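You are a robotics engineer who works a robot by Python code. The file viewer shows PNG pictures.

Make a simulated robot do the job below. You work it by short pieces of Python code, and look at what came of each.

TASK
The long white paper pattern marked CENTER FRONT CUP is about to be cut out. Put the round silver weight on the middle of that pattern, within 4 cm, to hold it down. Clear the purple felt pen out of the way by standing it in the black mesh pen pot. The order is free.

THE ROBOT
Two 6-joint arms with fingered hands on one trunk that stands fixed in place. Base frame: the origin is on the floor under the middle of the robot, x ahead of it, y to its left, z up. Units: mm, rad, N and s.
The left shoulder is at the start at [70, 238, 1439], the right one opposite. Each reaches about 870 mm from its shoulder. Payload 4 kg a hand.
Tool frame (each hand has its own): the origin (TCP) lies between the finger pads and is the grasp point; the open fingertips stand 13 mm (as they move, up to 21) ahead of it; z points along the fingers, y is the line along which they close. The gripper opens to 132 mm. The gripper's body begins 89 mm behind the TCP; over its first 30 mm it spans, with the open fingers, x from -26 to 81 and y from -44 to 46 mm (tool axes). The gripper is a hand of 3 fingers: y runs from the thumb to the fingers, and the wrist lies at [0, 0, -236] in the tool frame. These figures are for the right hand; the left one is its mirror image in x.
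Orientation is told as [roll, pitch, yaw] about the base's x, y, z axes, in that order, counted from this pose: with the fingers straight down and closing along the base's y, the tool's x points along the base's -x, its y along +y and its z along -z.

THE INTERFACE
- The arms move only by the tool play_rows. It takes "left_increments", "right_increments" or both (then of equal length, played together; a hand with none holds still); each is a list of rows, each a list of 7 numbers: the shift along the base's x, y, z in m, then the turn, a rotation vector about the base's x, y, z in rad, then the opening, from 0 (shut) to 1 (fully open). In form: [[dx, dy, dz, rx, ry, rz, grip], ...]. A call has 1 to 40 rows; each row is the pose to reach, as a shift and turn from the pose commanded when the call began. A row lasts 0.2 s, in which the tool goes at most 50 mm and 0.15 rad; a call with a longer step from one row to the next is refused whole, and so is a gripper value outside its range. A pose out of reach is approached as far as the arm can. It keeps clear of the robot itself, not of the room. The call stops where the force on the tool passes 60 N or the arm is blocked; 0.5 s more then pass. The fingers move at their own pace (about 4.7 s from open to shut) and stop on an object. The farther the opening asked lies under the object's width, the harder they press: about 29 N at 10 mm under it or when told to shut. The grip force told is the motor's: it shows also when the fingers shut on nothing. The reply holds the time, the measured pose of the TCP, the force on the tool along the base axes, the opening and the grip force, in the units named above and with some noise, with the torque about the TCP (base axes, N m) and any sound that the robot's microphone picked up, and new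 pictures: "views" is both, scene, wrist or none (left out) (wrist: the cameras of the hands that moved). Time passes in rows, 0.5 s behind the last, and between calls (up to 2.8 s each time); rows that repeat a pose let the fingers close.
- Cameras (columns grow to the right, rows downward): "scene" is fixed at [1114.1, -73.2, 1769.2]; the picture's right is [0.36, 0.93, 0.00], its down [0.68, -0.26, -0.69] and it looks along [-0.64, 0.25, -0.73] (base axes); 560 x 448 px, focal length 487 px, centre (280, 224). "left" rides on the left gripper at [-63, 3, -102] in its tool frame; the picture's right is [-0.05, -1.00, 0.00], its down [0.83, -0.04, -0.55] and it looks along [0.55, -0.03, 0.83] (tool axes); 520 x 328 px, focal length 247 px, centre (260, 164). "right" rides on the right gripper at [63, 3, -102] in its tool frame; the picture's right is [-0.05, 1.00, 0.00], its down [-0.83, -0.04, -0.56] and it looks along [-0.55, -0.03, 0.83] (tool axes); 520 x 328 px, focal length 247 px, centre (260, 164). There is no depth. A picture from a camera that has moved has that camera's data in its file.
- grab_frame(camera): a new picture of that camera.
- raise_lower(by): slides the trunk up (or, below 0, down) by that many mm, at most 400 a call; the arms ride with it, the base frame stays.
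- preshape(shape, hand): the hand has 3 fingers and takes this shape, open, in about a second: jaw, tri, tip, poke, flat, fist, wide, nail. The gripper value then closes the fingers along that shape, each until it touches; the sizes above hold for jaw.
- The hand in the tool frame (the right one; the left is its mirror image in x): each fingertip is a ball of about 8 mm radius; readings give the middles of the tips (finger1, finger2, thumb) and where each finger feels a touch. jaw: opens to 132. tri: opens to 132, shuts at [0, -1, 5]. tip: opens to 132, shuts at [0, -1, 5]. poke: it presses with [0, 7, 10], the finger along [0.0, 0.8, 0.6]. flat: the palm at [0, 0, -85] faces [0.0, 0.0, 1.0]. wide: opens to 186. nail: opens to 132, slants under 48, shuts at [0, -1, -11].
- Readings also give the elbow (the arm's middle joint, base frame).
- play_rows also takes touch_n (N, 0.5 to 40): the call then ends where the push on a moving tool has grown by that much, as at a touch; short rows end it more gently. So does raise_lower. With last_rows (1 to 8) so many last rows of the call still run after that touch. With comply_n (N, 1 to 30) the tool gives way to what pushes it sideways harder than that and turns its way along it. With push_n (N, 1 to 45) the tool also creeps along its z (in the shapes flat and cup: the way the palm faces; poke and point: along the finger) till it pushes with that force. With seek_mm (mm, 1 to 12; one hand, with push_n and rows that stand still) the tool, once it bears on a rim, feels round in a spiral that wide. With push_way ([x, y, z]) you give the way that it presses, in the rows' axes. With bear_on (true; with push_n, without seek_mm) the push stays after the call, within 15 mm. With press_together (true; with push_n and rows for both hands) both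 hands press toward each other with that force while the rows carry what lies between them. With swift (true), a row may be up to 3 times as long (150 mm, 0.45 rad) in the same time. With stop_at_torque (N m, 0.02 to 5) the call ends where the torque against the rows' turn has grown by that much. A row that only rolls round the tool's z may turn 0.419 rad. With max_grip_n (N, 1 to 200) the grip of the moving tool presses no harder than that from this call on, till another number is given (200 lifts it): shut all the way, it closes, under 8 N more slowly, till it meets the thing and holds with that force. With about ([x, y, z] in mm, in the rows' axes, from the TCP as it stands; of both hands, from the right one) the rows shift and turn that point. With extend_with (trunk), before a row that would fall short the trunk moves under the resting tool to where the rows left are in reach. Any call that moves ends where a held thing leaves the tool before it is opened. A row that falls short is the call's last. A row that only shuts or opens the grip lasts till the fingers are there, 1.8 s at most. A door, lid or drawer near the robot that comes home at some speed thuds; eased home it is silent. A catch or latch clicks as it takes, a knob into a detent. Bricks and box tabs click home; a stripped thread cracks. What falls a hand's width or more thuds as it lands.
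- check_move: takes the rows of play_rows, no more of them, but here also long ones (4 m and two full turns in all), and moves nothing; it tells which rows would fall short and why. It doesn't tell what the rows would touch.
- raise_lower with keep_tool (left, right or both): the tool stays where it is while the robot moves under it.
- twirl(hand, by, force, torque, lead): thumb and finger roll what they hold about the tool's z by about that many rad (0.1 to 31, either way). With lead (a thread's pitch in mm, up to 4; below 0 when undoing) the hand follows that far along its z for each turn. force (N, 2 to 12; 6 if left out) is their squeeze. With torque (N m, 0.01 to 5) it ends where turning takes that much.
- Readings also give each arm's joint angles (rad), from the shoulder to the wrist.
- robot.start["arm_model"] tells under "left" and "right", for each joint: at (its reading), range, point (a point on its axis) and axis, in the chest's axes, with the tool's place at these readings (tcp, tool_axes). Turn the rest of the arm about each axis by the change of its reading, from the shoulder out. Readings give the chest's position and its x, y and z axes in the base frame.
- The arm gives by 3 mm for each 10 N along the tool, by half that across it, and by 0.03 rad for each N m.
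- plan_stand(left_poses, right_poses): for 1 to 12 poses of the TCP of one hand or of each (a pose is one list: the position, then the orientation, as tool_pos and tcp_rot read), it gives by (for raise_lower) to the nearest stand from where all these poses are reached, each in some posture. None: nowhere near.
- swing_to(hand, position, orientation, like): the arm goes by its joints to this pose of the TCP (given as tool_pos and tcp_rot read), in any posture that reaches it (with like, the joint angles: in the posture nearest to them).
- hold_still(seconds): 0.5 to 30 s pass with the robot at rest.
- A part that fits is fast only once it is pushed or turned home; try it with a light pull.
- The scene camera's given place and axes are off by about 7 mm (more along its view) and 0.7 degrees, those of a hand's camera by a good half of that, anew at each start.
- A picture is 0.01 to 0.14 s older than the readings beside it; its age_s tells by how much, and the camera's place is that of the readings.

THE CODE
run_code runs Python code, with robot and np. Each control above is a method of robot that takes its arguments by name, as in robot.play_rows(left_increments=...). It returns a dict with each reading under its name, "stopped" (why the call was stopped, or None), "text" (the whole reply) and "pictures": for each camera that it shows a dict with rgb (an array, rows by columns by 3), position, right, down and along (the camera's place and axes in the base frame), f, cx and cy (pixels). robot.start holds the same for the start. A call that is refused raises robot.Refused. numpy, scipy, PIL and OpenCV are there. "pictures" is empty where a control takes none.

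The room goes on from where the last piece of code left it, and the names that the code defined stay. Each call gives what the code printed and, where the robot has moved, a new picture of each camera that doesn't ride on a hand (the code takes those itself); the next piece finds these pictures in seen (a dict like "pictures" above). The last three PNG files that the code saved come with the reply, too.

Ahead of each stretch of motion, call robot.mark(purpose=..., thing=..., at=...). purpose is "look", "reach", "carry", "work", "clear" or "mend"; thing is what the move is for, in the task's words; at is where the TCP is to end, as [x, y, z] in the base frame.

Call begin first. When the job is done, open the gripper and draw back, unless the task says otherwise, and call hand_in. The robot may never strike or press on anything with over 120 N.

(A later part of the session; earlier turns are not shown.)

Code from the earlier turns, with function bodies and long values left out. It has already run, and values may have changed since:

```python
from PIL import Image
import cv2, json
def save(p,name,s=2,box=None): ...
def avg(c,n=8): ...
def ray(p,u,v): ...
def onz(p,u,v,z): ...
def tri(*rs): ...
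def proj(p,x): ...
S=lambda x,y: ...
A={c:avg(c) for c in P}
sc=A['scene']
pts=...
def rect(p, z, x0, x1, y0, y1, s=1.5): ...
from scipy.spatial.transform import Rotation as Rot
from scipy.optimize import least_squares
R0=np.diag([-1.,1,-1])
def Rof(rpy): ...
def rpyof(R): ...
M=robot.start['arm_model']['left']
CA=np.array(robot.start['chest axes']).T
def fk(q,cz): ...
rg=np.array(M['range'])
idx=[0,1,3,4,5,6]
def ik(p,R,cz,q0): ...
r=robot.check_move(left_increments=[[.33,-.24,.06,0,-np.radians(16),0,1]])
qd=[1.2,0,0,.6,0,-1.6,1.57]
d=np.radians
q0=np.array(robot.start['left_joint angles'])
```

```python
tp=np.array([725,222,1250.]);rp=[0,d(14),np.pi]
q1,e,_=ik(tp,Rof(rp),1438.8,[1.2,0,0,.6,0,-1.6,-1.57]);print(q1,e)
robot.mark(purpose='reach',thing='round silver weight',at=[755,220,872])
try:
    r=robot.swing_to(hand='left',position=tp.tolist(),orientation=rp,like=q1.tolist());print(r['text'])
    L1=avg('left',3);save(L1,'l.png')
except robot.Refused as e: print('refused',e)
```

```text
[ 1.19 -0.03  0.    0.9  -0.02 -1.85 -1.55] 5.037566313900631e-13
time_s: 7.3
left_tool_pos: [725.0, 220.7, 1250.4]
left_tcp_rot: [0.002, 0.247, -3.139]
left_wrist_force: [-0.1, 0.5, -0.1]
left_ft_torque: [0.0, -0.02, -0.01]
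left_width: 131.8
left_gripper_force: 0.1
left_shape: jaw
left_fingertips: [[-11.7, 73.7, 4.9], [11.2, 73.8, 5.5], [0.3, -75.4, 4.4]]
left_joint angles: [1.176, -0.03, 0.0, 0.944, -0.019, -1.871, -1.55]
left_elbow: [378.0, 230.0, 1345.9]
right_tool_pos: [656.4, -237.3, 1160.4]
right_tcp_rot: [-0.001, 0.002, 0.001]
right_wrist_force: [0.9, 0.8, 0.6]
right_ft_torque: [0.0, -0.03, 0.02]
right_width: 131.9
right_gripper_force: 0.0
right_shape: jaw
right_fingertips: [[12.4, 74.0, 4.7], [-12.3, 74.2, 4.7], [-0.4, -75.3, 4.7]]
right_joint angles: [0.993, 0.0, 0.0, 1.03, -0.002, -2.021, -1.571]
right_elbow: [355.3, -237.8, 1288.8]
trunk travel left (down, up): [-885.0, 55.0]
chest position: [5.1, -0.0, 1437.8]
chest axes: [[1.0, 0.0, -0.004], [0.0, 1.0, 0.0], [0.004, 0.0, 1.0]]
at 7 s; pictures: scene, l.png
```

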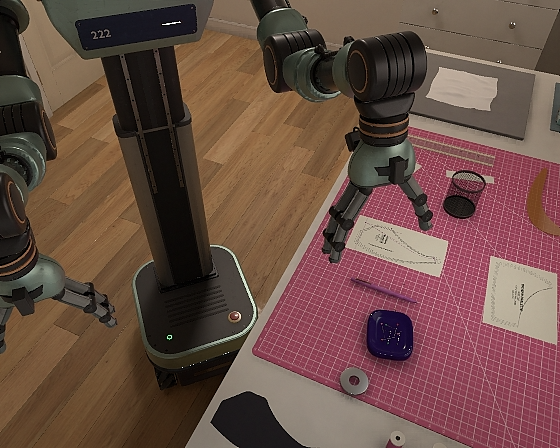

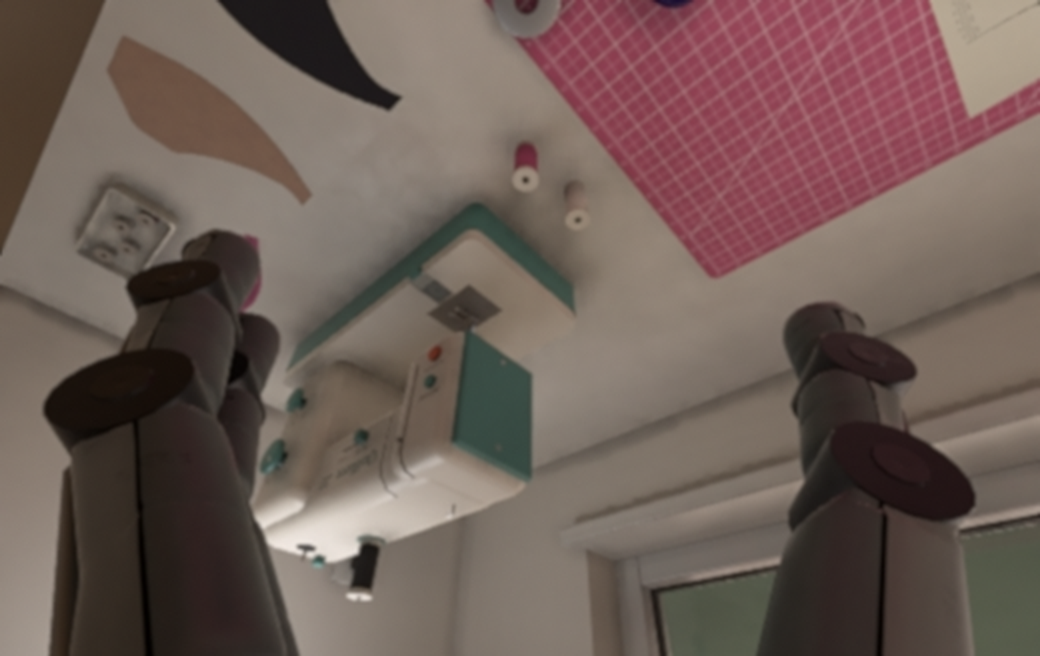

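```python
print(onz(L1,263.5,2.5,858),onz(L1,263.5,19,858))
r=robot.raise_lower(by=-300);print(r['text'])
L2=avg('left',4);save(L2,'l.png')
```

```text
[763.93 225.93 858.  ] [788.77 227.47 858.  ]
time_s: 11.5
left_tool_pos: [724.4, 221.5, 950.8]
left_tcp_rot: [0.002, 0.245, -3.139]
left_wrist_force: [-0.6, -0.5, 0.0]
left_ft_torque: [0.01, -0.01, -0.02]
left_width: 131.8
left_gripper_force: 0.1
left_shape: jaw
left_fingertips: [[-11.7, 73.7, 4.9], [11.2, 73.8, 5.5], [0.3, -75.4, 4.4]]
left_joint angles: [1.176, -0.03, 0.0, 0.939, -0.019, -1.868, -1.552]
left_elbow: [377.2, 225.3, 1043.5]
right_tool_pos: [654.7, -237.2, 860.3]
right_tcp_rot: [-0.001, 0.002, 0.001]
right_wrist_force: [-0.6, 0.4, 0.2]
right_ft_torque: [0.05, 0.02, -0.01]
right_width: 131.9
right_gripper_force: 0.0
right_shape: jaw
right_fingertips: [[12.4, 74.0, 4.7], [-12.3, 74.2, 4.7], [-0.4, -75.3, 4.7]]
right_joint angles: [0.993, 0.0, 0.0, 1.025, -0.002, -2.018, -1.571]
right_elbow: [354.2, -239.5, 987.2]
trunk travel left (down, up): [-585.0, 355.0]
chest position: [3.9, -1.3, 1139.3]
chest axes: [[1.0, 0.0, -0.0037], [0.0, 1.0, 0.0], [0.0037, 0.0, 1.0]]
at 12 s; pictures: scene, l.png
```

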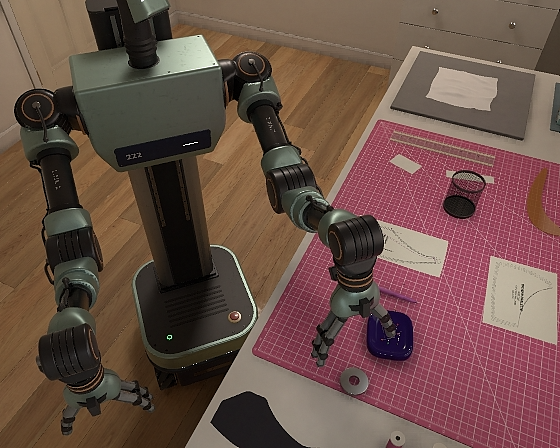

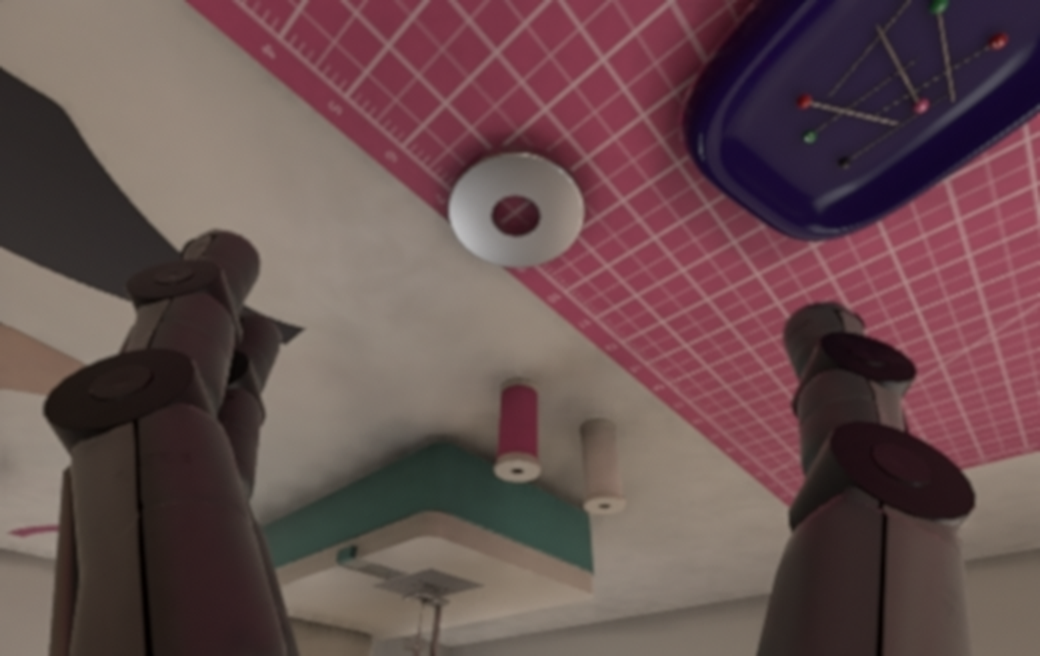

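```python
print(tri(ray(L1,263.5,2.5),ray(L2,258,107.5)))
print('fab',tri(ray(L1,402/2,97/2),ray(L2,305/2,328/2)))
for z in [850,855,860,865]:
    print(z,onz(L2,258,107.5,z),onz(L2,449/2,210/2,z),onz(L2,585/2,210/2,z),onz(L2,517/2,153/2,z),onz(L2,517/2,267/2,z))
a=rect(L2,850,640,960,120,440,2.5);b=rect(L1,850,640,960,120,440,2.5)
Image.fromarray(np.hstack([a,b])).save('a.png')
Image.fromarray(rect(sc,850,640,960,120,440,2.5)).save('b.png')
save(L2,'l.png',9,(205,55,315,150))
```

```text
(array([764.59, 223.53, 855.46]), [np.float64(2.42846170067192), np.float64(2.428461700672004)])
fab (array([847.01, 109.93, 854.24]), [np.float64(1.2472394582807587), np.float64(1.2472394582807473)])
850 [768.39 221.18 850.  ] [767.62 191.47 850.  ] [763.87 251.39 850.  ] [738.85 220.18 850.  ] [798.66 223.1  850.  ]
855 [764.9  221.11 855.  ] [764.15 192.2  855.  ] [760.5  250.51 855.  ] [736.15 220.14 855.  ] [794.35 222.98 855.  ]
860 [761.41 221.04 860.  ] [760.68 192.93 860.  ] [757.14 249.62 860.  ] [733.46 220.1  860.  ] [790.04 222.86 860.  ]
865 [757.92 220.97 865.  ] [757.21 193.67 865.  ] [753.77 248.74 865.  ] [730.77 220.06 865.  ] [785.74 222.74 865.  ]
at 12 s; pictures: a.png, b.png, l.png
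```

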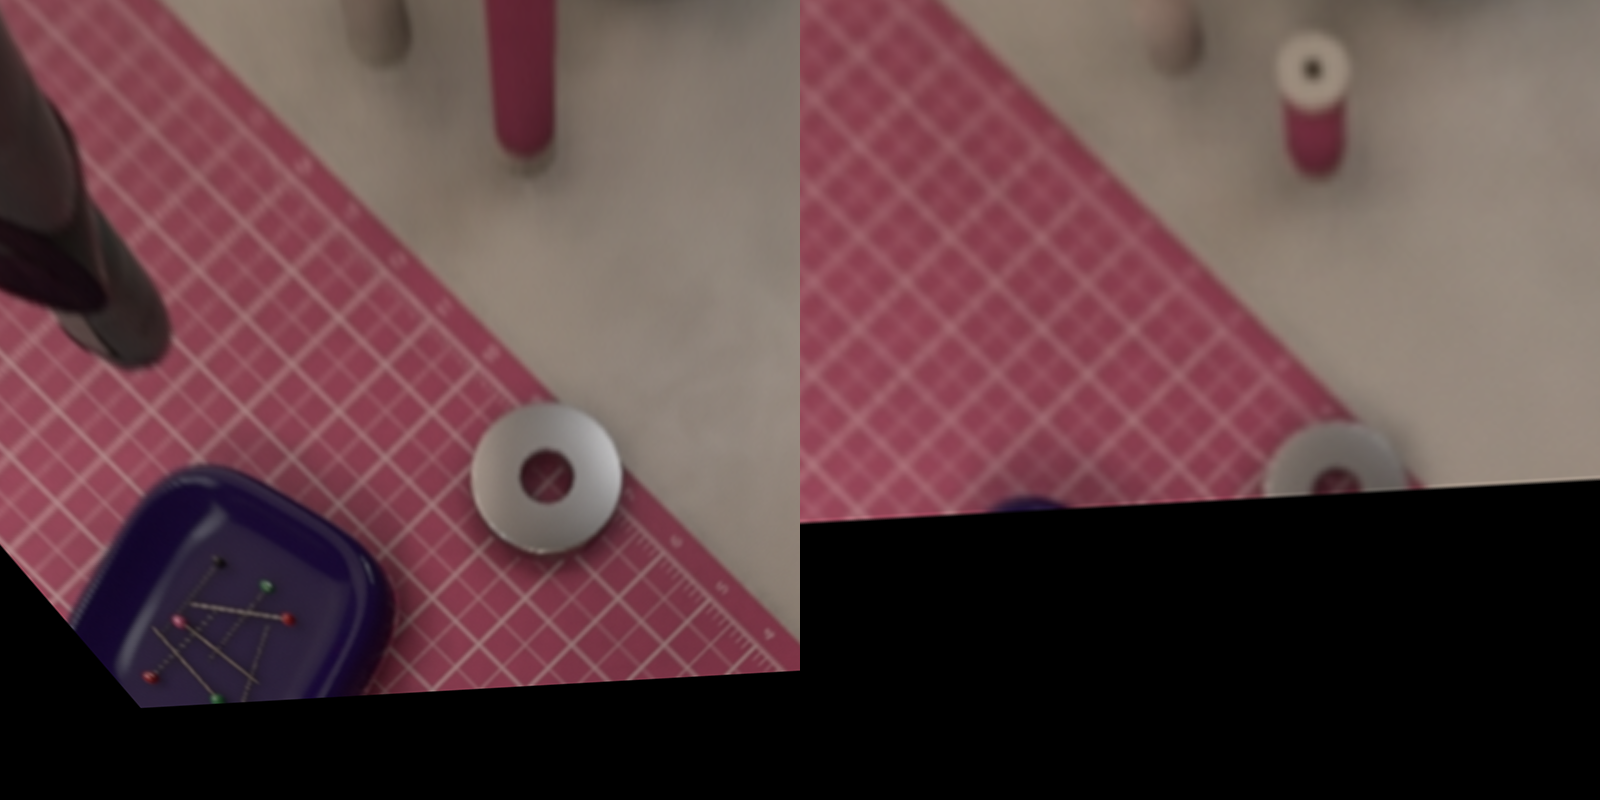

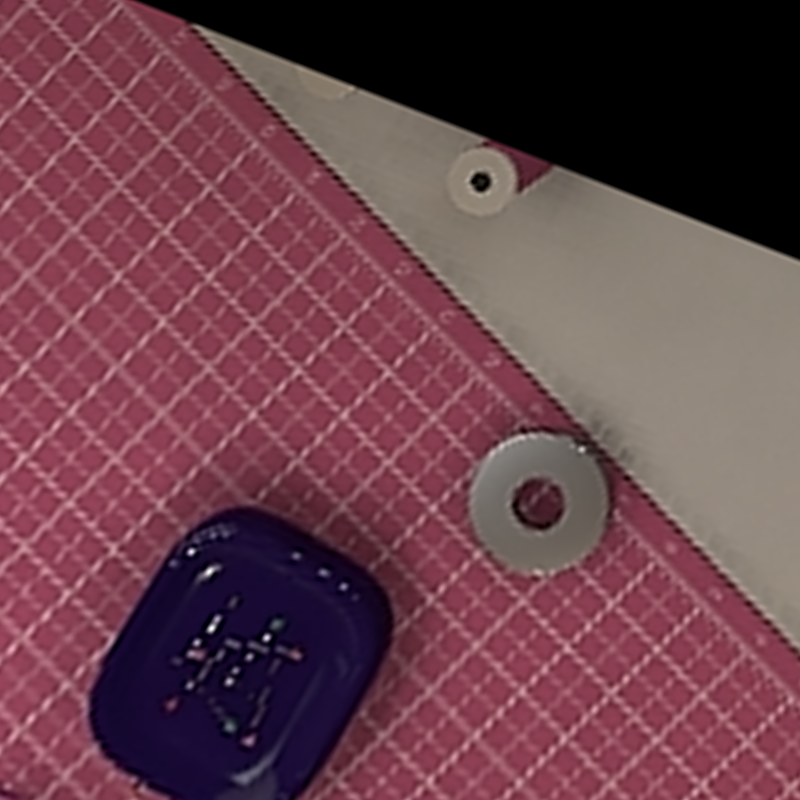

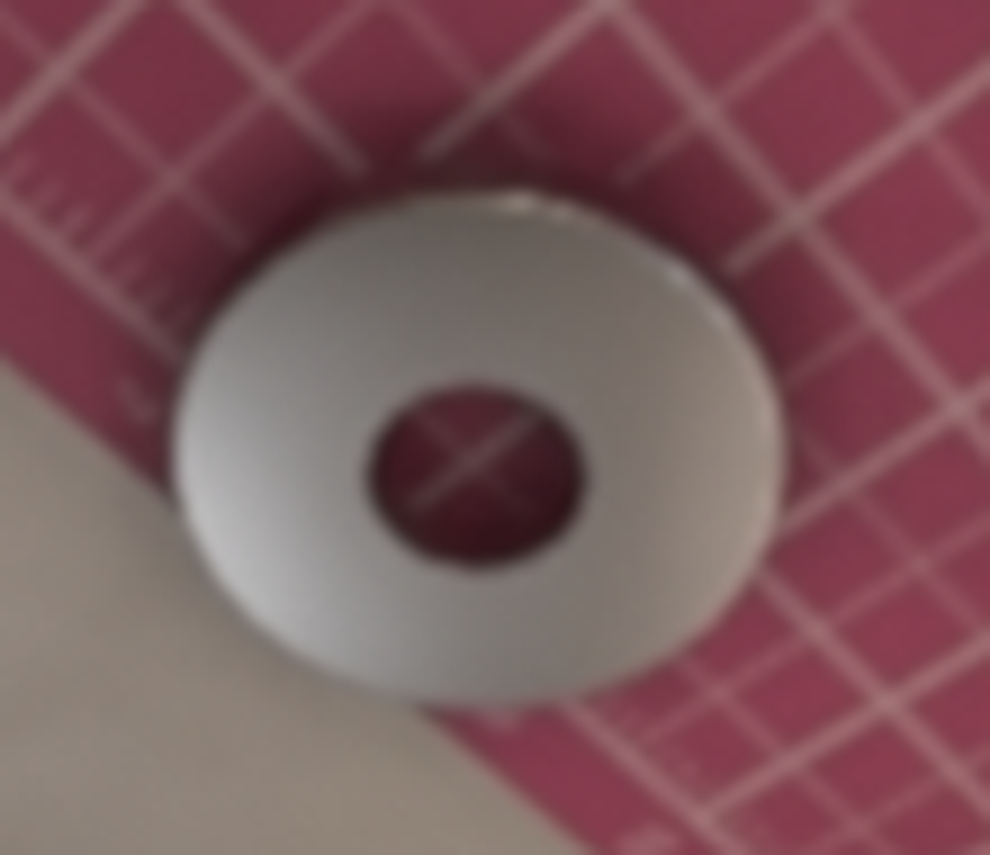

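```python
from scipy.ndimage import gaussian_filter,map_coordinates,binary_erosion
from scipy.optimize import minimize
def camR(p):
    R=np.array([p['right'],p['down'],p['along']]).T
    u,s,vt=np.linalg.svd(R);return u@vt
def corr(p,x):
    R=camR(p);q=dict(p);q['position']=np.array(p['position'])+R@x[:3]
    R2=R@Rot.from_rotvec(x[3:]).as_matrix();q['right'],q['down'],q['along']=R2.T;return q
def crossings(p,z,box,s=2.):
    x0,x1,y0,y1=box
    im=rect(p,z,*box,s).astype(float)
    sm=gaussian_filter(im,(3,3,0))
    m=binary_erosion((sm[...,0]>1.45*sm[...,1])&(sm[...,0]>85),iterations=int(9*s))
    g=np.log(im[...,1]+10);g=gaussian_filter(g,1*s)-gaussian_filter(g,4*s)
    n=int(9*s);k=np.eye(2*n+1)+np.eye(2*n+1)[::-1]
    c=cv2.filter2D(g,-1,k)
    mx=cv2.dilate(c,cv2.getStructuringElement(cv2.MORPH_ELLIPSE,(int(40*s)+1,)*2))
    ii,jj=np.nonzero((c==mx)&m)
    W=np.c_[x1-(ii+.5)/s,y1-(jj+.5)/s,np.full(len(ii),z)]
    return W,np.array([proj(p,w) for w in W])
def matw(m,ab):
    c,s=np.cos(m[3]),np.sin(m[3]);ab=np.atleast_2d(ab)*m[4]
    return np.c_[m[0]+c*ab[:,0]-s*ab[:,1],m[1]+s*ab[:,0]+c*ab[:,1],np.full(len(ab),m[2])]
def label(W,seedw,seedab):
    # grow homography from seed
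    th=d(44.5);B=np.array([[np.cos(th),np.sin(th)],[-np.sin(th),np.cos(th)]])/25.4
    ab=(W[:,:2]-seedw)@B.T+seedab
    dist=np.linalg.norm(W[:,:2]-seedw,axis=1)
    for rad in [100,130,170,220,280,350,450,600,800,1100]:
        ok=(dist<rad)&(np.abs(ab-np.round(ab)).max(1)<(.22 if rad<140 else .12))
        if ok.sum()<7: continue
        if rad<200:
            X=np.c_[W[:,:2],np.ones(len(W))];ab=X@np.linalg.lstsq(X[ok],np.round(ab[ok]),rcond=None)[0]
        else:
            H,_=cv2.findHomography(W[ok,:2],np.round(ab[ok]));ab=cv2.perspectiveTransform(W[None,:,:2].copy(),H)[0]
    ok=np.abs(ab-np.round(ab)).max(1)<.08
    return np.round(ab),ok,H
obs={}
for n,p,z,box,sw,sab in [('sc',sc,850,(100,1000,50,950),(960-437/2.5,440-430/2.5),(9,1)),('L2',L2,856,(640,960,120,440),onz(L2,*proj(L2,[960-460/2.5,440-476/2.5,850]),856)[:2],(8,1)),('L1',L1,850,(740,1100,200,750),(960-422/2.5,440-(1227-800)/2.5),(9,1))]:
    if n=='L2': sw=onz(L2,*proj(L2,[960-368/2.5,440-477/2.5,850]),856)[:2];sab=(10,0)
    else: sab=(10,1)
    W,U=crossings(p,z,box);ab,ok,H=label(W,np.array(sw),np.array(sab));print(n,len(W),ok.sum());obs[n]=(p,ab[ok],U[ok])
    if n=='sc': Hs=H
    print(cv2.perspectiveTransform(np.array([[[0,0.],[8,0.5]]]),np.linalg.inv(H)))
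ab1=cv2.perspectiveTransform(np.array([[[437.2,365.3]]]),Hs)[0,0]
W,U=crossings(A['left'],855,(100,500,100,850));ab,ok,H=label(W,onz(A['left'],334,44,855)[:2],ab1);print(len(W),ok.sum());obs['L0']=(A['left'],ab[ok],U[ok])
def projs(p,X):
    D=X-p['position'];z=D@p['along'];return np.c_[p['cx']+p['f']*(D@p['right'])/z,p['cy']+p['f']*(D@p['down'])/z]
def solve(obs,zprior=None):
    names=[n for n in obs if n!='sc']
    def cams(x):
        C={'sc':corr(obs['sc'][0],x[5:11])}
        for i,n in enumerate(names): C[n]=corr(obs[n][0],x[11:17]+x[17+6*i:23+6*i])
        return C
    def f(x):
        C=cams(x);r=[(projs(C[n],matw(x[:5],obs[n][1]))-obs[n][2]).ravel()/.5 for n in obs]
        r+=[x[5:8]/6,x[8:11]/.009,x[11:14]/3,x[14:17]/.005,[(x[4]-25.4)/.2]]
        for i in range(len(names)): r+=[x[17+6*i:20+6*i]/.8,x[20+6*i:23+6*i]/.002]
        if zprior: r+=[[(x[2]-zprior)/.7]]
        return np.concatenate(r)
    x0=np.zeros(17+6*len(names));x0[:5]=[625,68,853,d(44.5),25.4]
    s=least_squares(f,x0,x_scale='jac');x=s.x;C=cams(x)
    sd=np.sqrt(np.diag(np.linalg.inv(s.jac.T@s.jac)))
    print('mat',x[:5],sd[:5],'\nsc',x[5:8],np.degrees(x[8:11]),'\nleft',x[11:14],np.degrees(x[14:17]))
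    for i,n in enumerate(names): print(n,x[17+6*i:20+6*i],np.degrees(x[20+6*i:23+6*i]))
    for n in obs: print(n,np.std(projs(C[n],matw(x[:5],obs[n][1]))-obs[n][2]))
    return x,C
X,C=solve(obs)
print('weight top',tri(ray(C['L2'],205+476/9,55+476/9),ray(C['sc'],325+29.3,355+25.8)))
for k,v in pts.items(): print(k,onz(C['sc'],*v,X[2]+(5 if 'pen' in k else 0)))
print('rim',tri(ray(C['sc'],*S(915,325)),ray(C['L0'],76,52)),'bot',tri(ray(C['sc'],*S(877,427)),ray(C['L0'],112.5,43)))
```

```text
sc 447 444
[[[625.84  68.88]
  [764.88 221.42]]]
L2 40 40
[[[628.38  69.25]
  [762.87 220.71]]]
L1 101 101
[[[626.85  70.16]
  [764.02 224.91]]]
145 143
mat [622.55  64.51 855.52   0.78  25.47] [1.24 1.04 3.04 0.   0.08] 
sc [-2.11 -1.45  7.71] [ 0.07 -0.39 -0.71] 
left [-2.06 -3.44 -4.2 ] [ 0.03 -0.32 -0.31]
L2 [ 0.51 -0.21  0.13] [0.02 0.02 0.02]
L1 [-0.59  0.27 -0.4 ] [-0.02 -0.03 -0.09]
L0 [-0.07 -0.31 -0.03] [ 0.   -0.04  0.01]
sc 0.09152986662919334
L2 0.18890573335384805
L1 0.16062516856818257
L0 0.12315927901684695
weight top (array([754.58, 217.91, 862.58]), [np.float64(0.11318584997883137), np.float64(0.11318584997883992)])
w [752.21 220.12 855.52]
wl [738.72 195.88 855.52]
wr [765.83 244.76 855.52]
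pen_a [527.86 323.08 860.52]
pen_b [637.35 431.3  860.52]
p1 [345.3  440.71 855.52]
p2 [431.06 355.78 855.52]
p3 [592.26 521.57 855.52]
p4 [504.68 603.36 855.52]
potb [409.46 702.14 855.52]
dish [685.89 336.05 855.52]
rim (array([418.61, 691.93, 956.86]), [np.float64(0.4592490578709122), np.float64(0.459249057870995)]) bot (array([415.87, 695.33, 863.82]), [np.float64(0.24149198392284177), np.float64(0.24149198392285295)])
at 12 s; pictures: none, as the robot has not moved
```

```python
from PIL import ImageDraw
def tipsw(r):
    return np.array(r['left_fingertips'])@Rof(r['left_tcp_rot']).T+np.array(r['left_tool_pos'])
def drawtips(p,r,name,s=3):
    im=Image.fromarray(np.clip(np.asarray(p['rgb'])*1.5,0,255).astype(np.uint8));im=im.resize((im.width*s,im.height*s),Image.LANCZOS);dr=ImageDraw.Draw(im)
    for c,col in [(p,'yellow'),(corr(p,X[11:17]),'cyan')]:
        for t in tipsw(r):
            v=t-c['position'];v/=np.linalg.norm(v);a=np.cross(v,[0,0,1]);a/=np.linalg.norm(a);b=np.cross(v,a)
            dr.line([tuple(proj(c,t+8*(a*np.cos(k)+b*np.sin(k)))*s) for k in np.linspace(0,6.29,40)],fill=col)
    im.save(name)
drawtips(L2,r,'l.png')
im=Image.fromarray(seen['scene']['rgb']).crop((290,280,430,400)).resize((1120,960),Image.LANCZOS);dr=ImageDraw.Draw(im)
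for c,col in [(sc,'yellow'),(C['sc'],'cyan')]:
    for t in tipsw(r):
        u=(proj(c,t)-[290,280])*8;k=8*487/900*8;dr.ellipse([u[0]-k,u[1]-k,u[0]+k,u[1]+k],outline=col)
im.save('s.png')
```

```text
at 12 s; pictures: l.png, s.png
```

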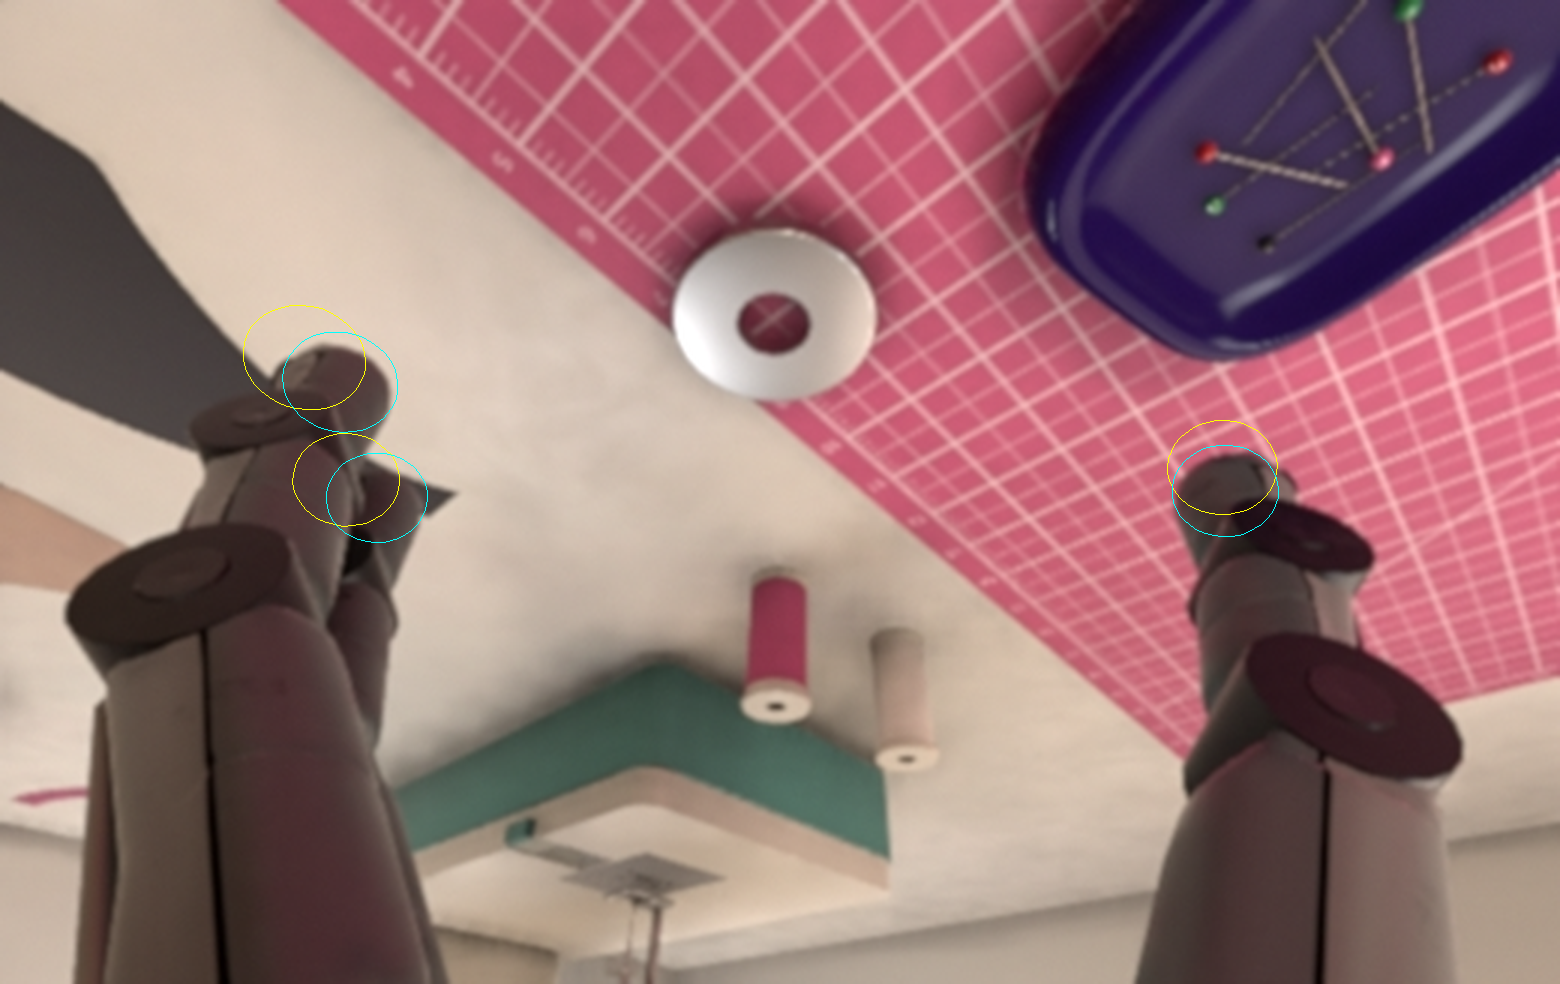

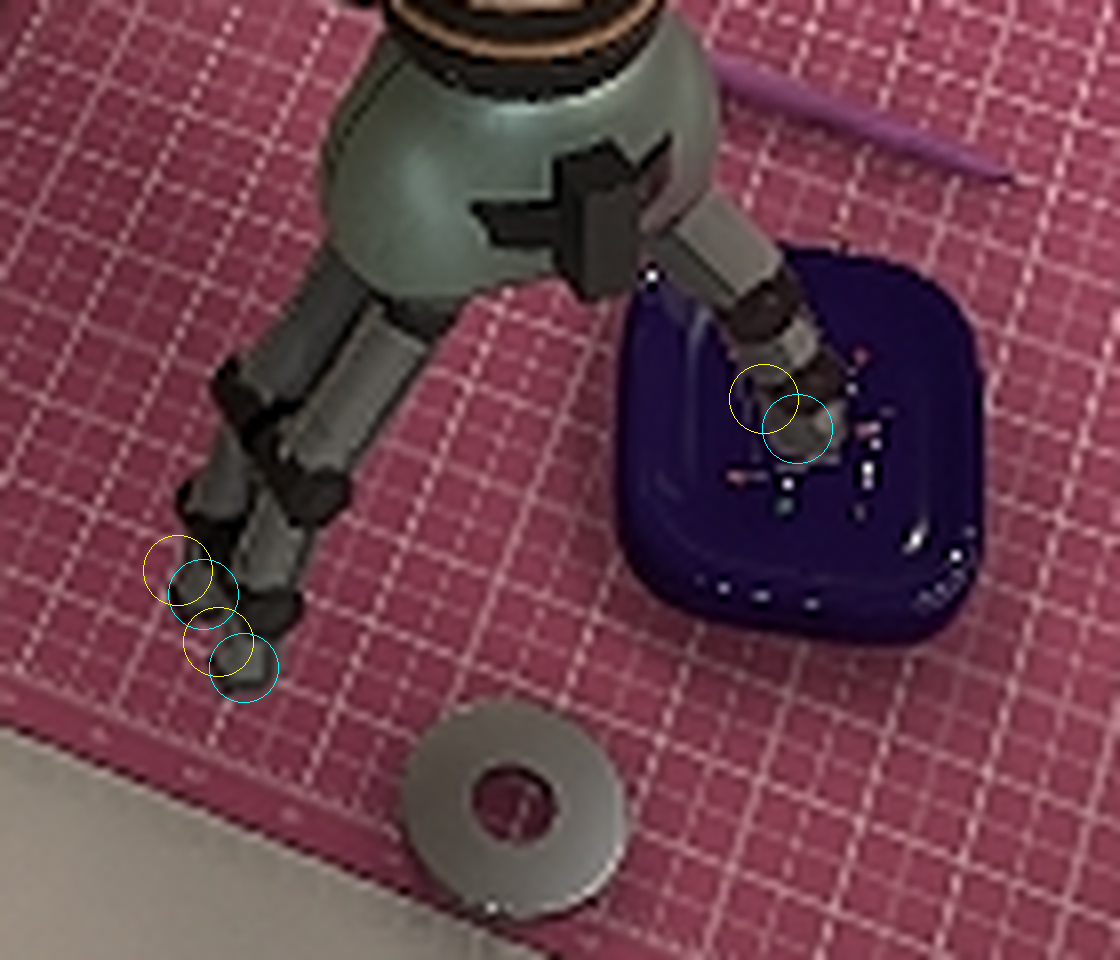

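```python
from scipy.spatial.transform import Slerp
def cur(r): return np.array(r['left_tool_pos'],float),Rof(r['left_tcp_rot'])
def row(p0,Ra,p,R,g): return [*((np.array(p)-p0)/1000),*Rot.from_matrix(R@Ra.T).as_rotvec(),float(g)]
def ease(s): return .5-.5*np.cos(np.pi*s)
def line(r,p,R,g,n):
    p0,Ra=cur(r);rv=Rot.from_matrix(R@Ra.T).as_rotvec()
    return [[*((np.array(p)-p0)/1000*ease(s)),*(rv*ease(s)),float(g)] for s in np.arange(1,n+1)/n]
def show(r):
    print('stopped',r['stopped']);print('\n'.join(l for l in r['text'].split('\n') if not l.startswith('right_') and not l.startswith('chest axes')))
Rw=Rot.from_euler('y',-d(12.5)).as_matrix()@Rof([0,0,np.pi+d(9.2)])
pw=np.array([757,218,886.])
rows=line(r,pw,Rw,72/132,12)
c=robot.check_move(left_increments=rows+line(r,pw-[0,0,11],Rw,72/132,1));print(c['text'])
if 'every row' in c['text']:
    robot.mark(purpose='reach',thing='round silver weight',at=[757,218,877])
    r=robot.play_rows(left_increments=rows);show(r);print(tipsw(r))
    L3=avg('left',3);drawtips(L3,r,'l.png')
```

```text
every row is in reach
left fingertips at the last pose, as now bent (base frame): [[758.0, 144.0, 869.0], [782.0, 147.0, 874.0], [747.0, 293.0, 868.0]]
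stopped None
time_s: 14.9
left_tool_pos: [757.1, 218.4, 884.8]
left_tcp_rot: [0.029, 0.222, -2.986]
left_wrist_force: [-0.6, 0.1, -0.7]
left_ft_torque: [0.0, 0.02, 0.01]
left_width: 71.4
left_gripper_force: 0.1
left_shape: jaw
left_fingertips: [[-12.4, 43.5, 5.0], [12.0, 44.1, 5.4], [-0.5, -45.0, 3.8]]
left_joint angles: [1.302, -0.033, 0.0, 0.473, -0.021, -1.552, -1.388]
left_elbow: [386.6, 224.1, 1084.0]
left joints allow a turn about the tool's z of: [1.571, -4.363]
trunk travel left (down, up): [-585.0, 355.0]
chest position: [4.3, -1.3, 1139.2]
[[752.72 173.55 878.42]
 [776.42 176.65 883.42]
 [750.77 262.83 879.71]]
at 15 s; pictures: scene, l.png
```

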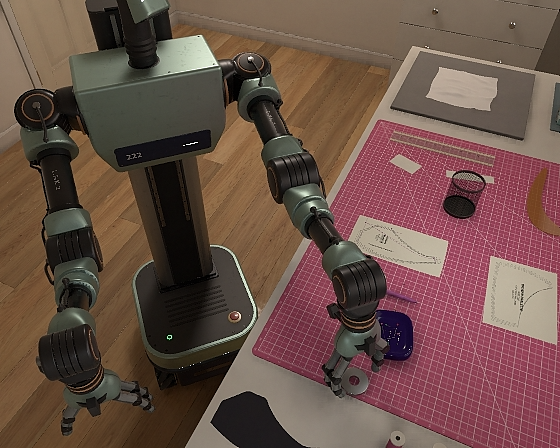

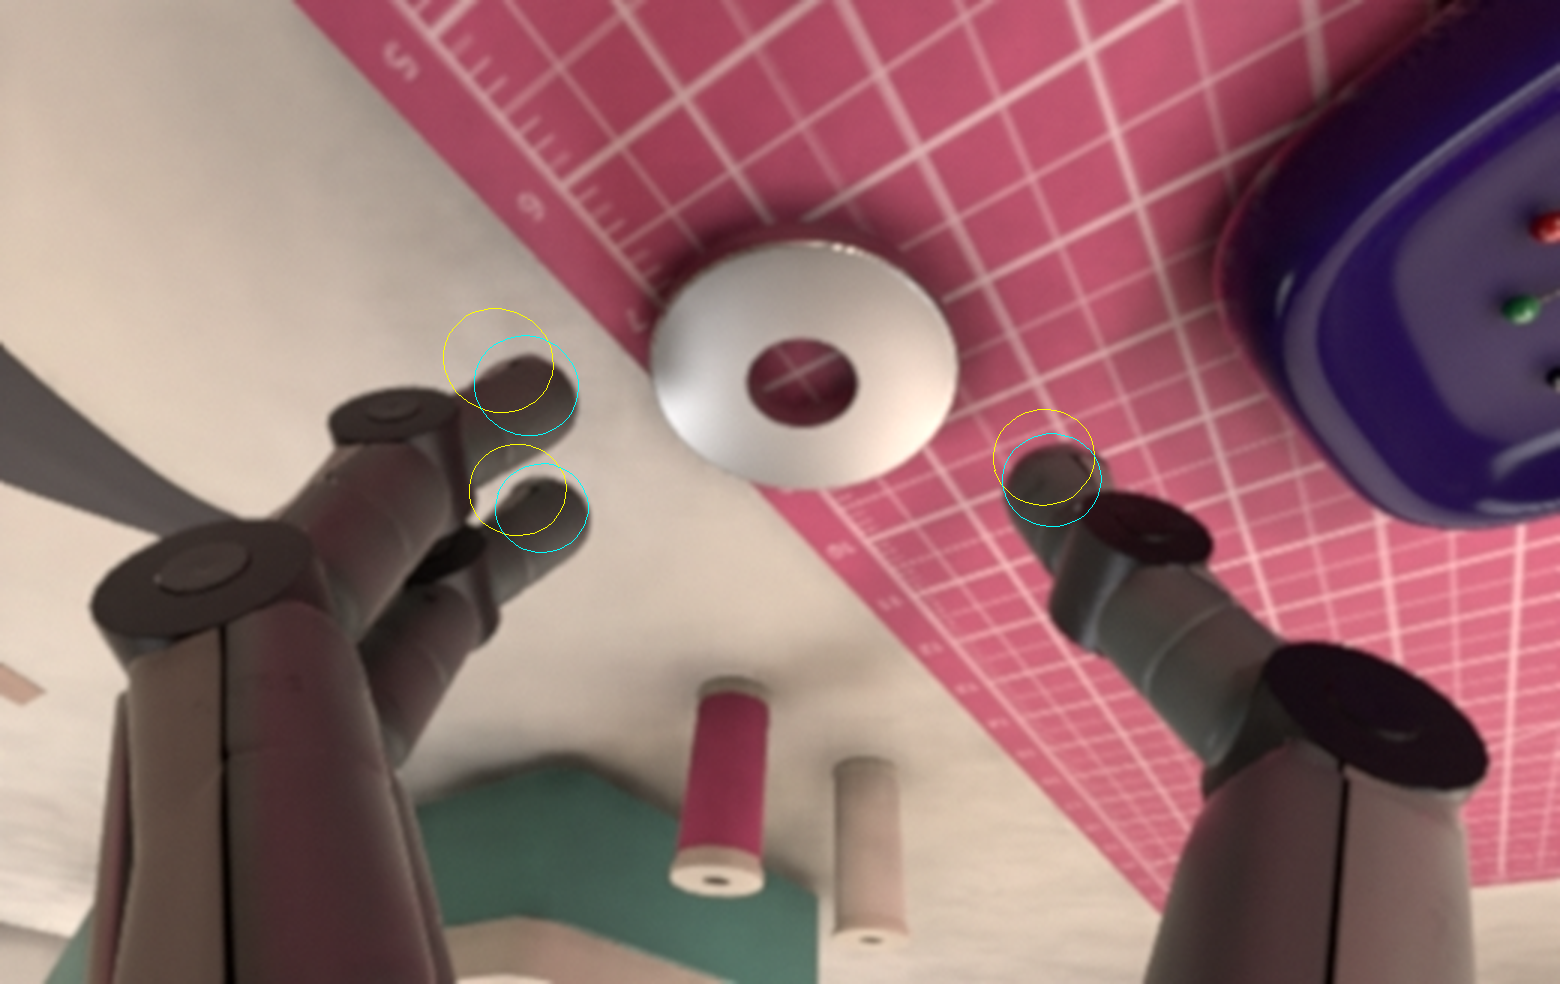

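```python
def addobs(n,p,box):
    c=corr(p,X[11:17]);W,U=crossings(c,X[2],box,3.)
    cs,sn=np.cos(X[3]),np.sin(X[3]);ab=(W[:,:2]-X[:2])@np.array([[cs,sn],[-sn,cs]]).T/X[4]
    e=ab-np.round(ab);ok=np.abs(e-np.median(e,0)).max(1)<.07
    print(n,len(W),ok.sum(),np.median(e,0)*25.4);obs[n]=(p,np.round(ab[ok]),U[ok])
addobs('L3',L3,(680,900,120,380));X,C=solve(obs)
def circ(p,z,c0,r0,dr=4):
    g=np.asarray(p['rgb'],float)[...,1];P_=[]
    for a in np.linspace(0,2*np.pi,72,endpoint=False):
        rr=np.linspace(r0-dr,r0+dr,81);W=np.c_[c0[0]+rr*np.cos(a),c0[1]+rr*np.sin(a),np.full(81,z)]
        U=projs(p,W);v=map_coordinates(g,[U[:,1]-.5,U[:,0]-.5],order=3);gr=np.abs(np.gradient(v));P_.append(W[gr.argmax(),:2])
    P_=np.array(P_);return least_squares(lambda x:np.linalg.norm(P_-x[:2],axis=1)-x[2],[*c0,r0],loss='cauchy',f_scale=.3).x
for z in [861,862.5,864]:
    print(z,[circ(C[n],z,(754.5,218),28) for n in ['sc','L2','L3']],[circ(C[n],z,(754.5,218),10) for n in ['sc','L2','L3']])
Image.fromarray(rect(C['L3'],X[2],700,820,150,310,6)).save('a.png')
```

```text
L3 5 5 [0.64 1.66]
mat [622.35  64.81 855.61   0.78  25.47] [1.22 0.9  2.93 0.   0.07] 
sc [-1.91 -1.68  8.05] [ 0.07 -0.39 -0.71] 
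left [-2.31 -3.34 -4.14] [ 0.04 -0.32 -0.3 ]
L2 [ 0.94 -0.36 -0.06] [0.02 0.05 0.03]
L1 [-0.32  0.17 -0.42] [-0.01 -0.01 -0.08]
L0 [-0.05 -0.26 -0.01] [-0.01 -0.03  0.  ]
L3 [-0.73  0.2   0.19] [ 0.   -0.06  0.  ]
sc 0.09152981500707727
L2 0.18919317372824224
L1 0.16095848939574994
L0 0.12319526445007802
L3 0.1314298703656084
861 [array([753.26, 219.11,  27.89]), array([755.52, 218.47,  28.19]), array([755.75, 218.56,  28.33])] [array([753.16, 219.03,  10.21]), array([755.89, 218.14,  10.08]), array([755.95, 218.26,  10.39])]
862.5 [array([753.92, 218.47,  27.83]), array([754.49, 218.46,  27.96]), array([754.48, 218.23,  28.06])] [array([753.73, 218.52,  10.19]), array([754.85, 218.13,  10.  ]), array([754.82, 218.05,  10.25])]
864 [array([754.49, 218.08,  27.79]), array([753.43, 218.44,  27.73]), array([753.36, 218.04,  27.65])] [array([754.32, 218.04,  10.17]), array([753.81, 218.11,   9.91]), array([753.68, 217.83,  10.11])]
at 15 s; pictures: a.png
```

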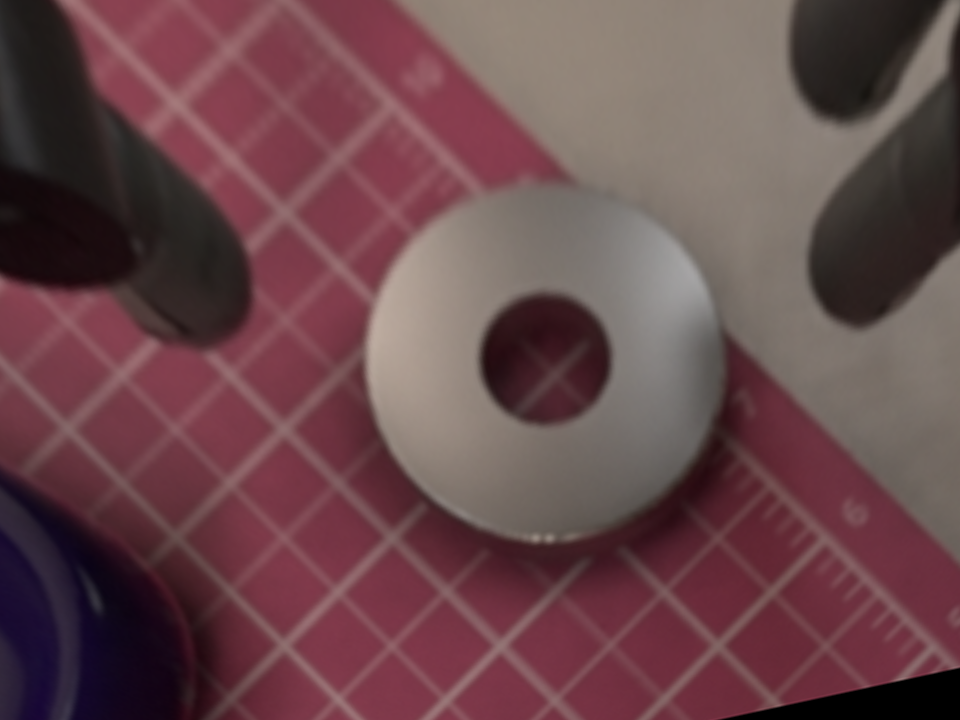

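```python
zs=[3,6.5,9,11]+list(np.arange(12.2,23,1.1))
rows=[[0,.002*min(1,z/9),-z/1000,-.014*min(1,z/9),0,0,66/132] for z in zs]
r=robot.play_rows(left_increments=rows,touch_n=2.5);show(r);print(tipsw(r))
L4=avg('left',2);drawtips(L4,r,'l.png',2)
```

```text
stopped stopped in row 10 (left hand): the force on the tool changed by as much as was asked; the commanded pose now lies on the row's line, as far along as the tool got
time_s: 17.4
left_tool_pos: [758.4, 221.4, 870.5]
left_tcp_rot: [0.042, 0.207, -2.981]
left_wrist_force: [-0.2, -1.4, -0.1]
left_ft_torque: [0.01, 0.0, 0.02]
left_width: 65.2
left_gripper_force: 0.1
left_shape: jaw
left_fingertips: [[-11.9, 40.2, 5.0], [12.2, 41.2, 4.2], [-0.5, -41.8, 3.8]]
left_touch: [-, -, [-4.9, -47.2, 14.7]]
left_joint angles: [1.316, -0.023, 0.0, 0.4, 0.0, -1.499, -1.393]
left_elbow: [387.3, 228.8, 1085.2]
left joints allow a turn about the tool's z of: [1.571, -4.363]
trunk travel left (down, up): [-585.0, 355.0]
chest position: [4.2, -1.4, 1139.2]
stopped in row 10 (left hand): the force on the tool changed by as much as was asked; the commanded pose now lies on the row's line, as far along as the tool got
[[754.03 179.79 864.82]
 [777.3  182.58 870.59]
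 [752.39 262.57 864.96]]
at 17 s; pictures: scene, l.png
```

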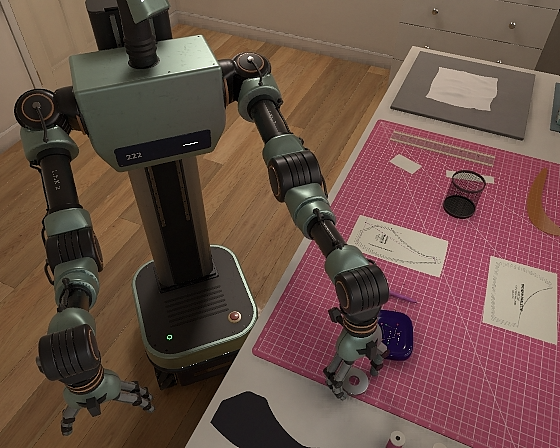

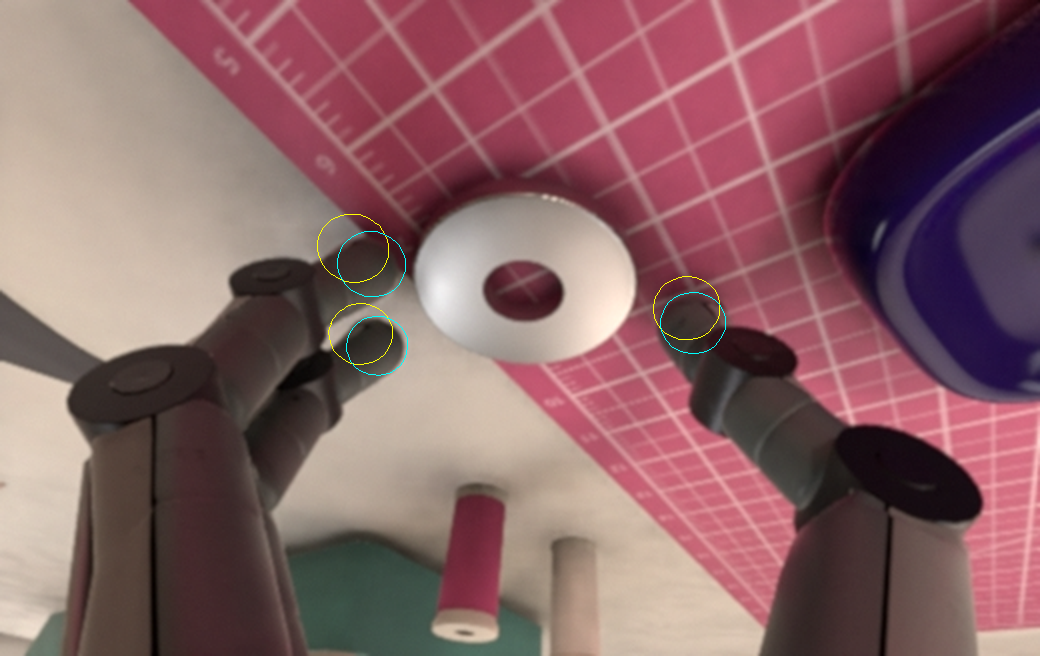

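```python
print(circ(corr(L4,X[11:17]),863.3,(754.5,218),28))
g=44/132
rows=[[0,-.001,-.0005,.008,0,0,g]]+[[0,-.0015,-.001,.015,0,0,g]]*5
r=robot.play_rows(left_increments=rows,max_grip_n=18);show(r);print(tipsw(r))
L5=avg('left',2);save(L5,'l.png',4,(130,70,420,240))
```

```text
[754.74 218.17  28.07]
stopped None
time_s: 19.1
left_tool_pos: [759.1, 217.6, 871.9]
left_tcp_rot: [0.038, 0.215, -2.983]
left_wrist_force: [-0.5, -1.0, 6.5]
left_mean force: [-0.53, -0.47, 6.0]
left_ft_torque: [-0.01, 0.04, 0.02]
left_width: 38.6
left_gripper_force: 1.8
left_shape: jaw
left_fingertips: [[-12.3, 26.9, 4.3], [12.2, 26.9, 5.3], [0.0, -24.9, 2.9]]
left_touch: [[-12.4, 23.8, 10.1], -, [-2.3, -26.0, 10.7]]
left_joint angles: [1.316, -0.03, 0.0, 0.405, -0.009, -1.501, -1.388]
left_elbow: [388.6, 228.8, 1087.6]
left joints allow a turn about the tool's z of: [1.571, -4.363]
trunk travel left (down, up): [-585.0, 355.0]
chest position: [3.7, -1.2, 1139.0]
[[752.19 189.11 866.08]
 [776.05 192.88 870.33]
 [756.   242.19 868.14]]
at 19 s; pictures: scene, l.png
```

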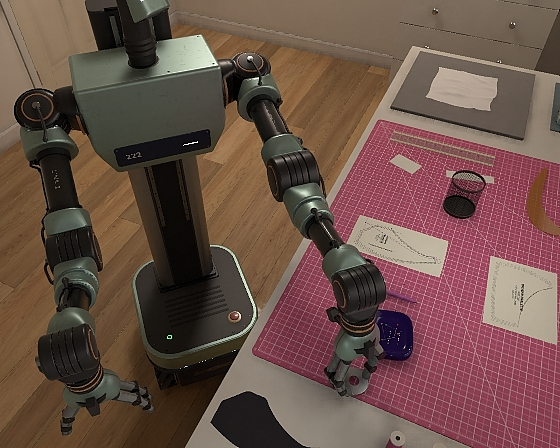

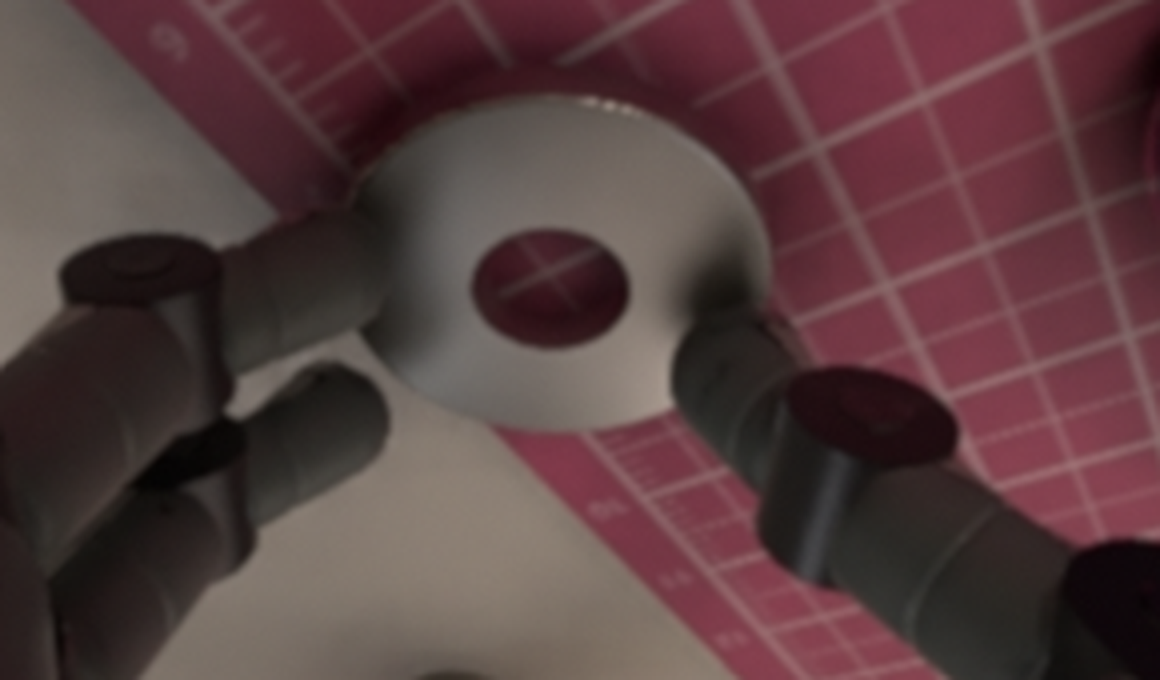

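```python
TC={'position':np.array([-63,3,-102.]),'f':246.9,'cx':260,'cy':164}
Rr=Rof(r['left_tcp_rot'])
for k in ['right','down','along']: TC[k]=Rr.T@L5[k]
print(TC);TC=corr(TC,X[11:17])
def onx(u,v,x):
    o,dd=ray(TC,u,v);return o+dd*(x-o[0])/dd[0]
print('thumb DIP',onx(1148/3,527/3,-9),'PIP',onx(1377/3,715/3,-11))
print('f1 DIP',onx(392/3,413/3,-20),'PIP',onx(203/3,568/3,-22))
print('now thumb DIP',onx(130+872/4,70+415/4,-9),'f1 DIP',onx(130+140/4,70+268/4,-20))
def crop(p,box,s,gain=2):
    im=Image.fromarray(np.clip(np.asarray(p['rgb'],float)*gain,0,255).astype(np.uint8)).crop(box);return np.array(im.resize((im.width*s,im.height*s),Image.BICUBIC))
Image.fromarray(np.vstack([np.hstack([crop(L2,(60,105,150,185),7),crop(L1,(380,135,470,215),7)]),np.hstack([crop(L3,(110,105,200,185),7),crop(L3,(325,135,415,215),7)])])).save('a.png')
Image.fromarray(np.hstack([crop(A['right'],(70,125,160,205),7),crop(A['right'],(375,90,465,170),7)])).save('b.png')
S2=avg('scene',6)
Image.fromarray(np.hstack([crop(S2,(50,360,160,440),7),crop(S2,(310,325,400,405),7)])).save('c.png')
```

```text
{'position': array([ -63.,    3., -102.]), 'f': 246.9, 'cx': 260, 'cy': 164, 'right': array([-0.05, -1.  , -0.  ]), 'down': array([ 0.83, -0.04, -0.55]), 'along': array([ 0.55, -0.03,  0.83])}
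thumb DIP [ -9.   -48.76 -19.29] PIP [-11.   -57.52 -53.33]
f1 DIP [-20.    54.68 -17.17] PIP [-22.    56.19 -51.56]
now thumb DIP [ -9.   -34.06 -19.1 ] f1 DIP [-20.    41.89 -15.2 ]
at 19 s; pictures: a.png, b.png, c.png
```

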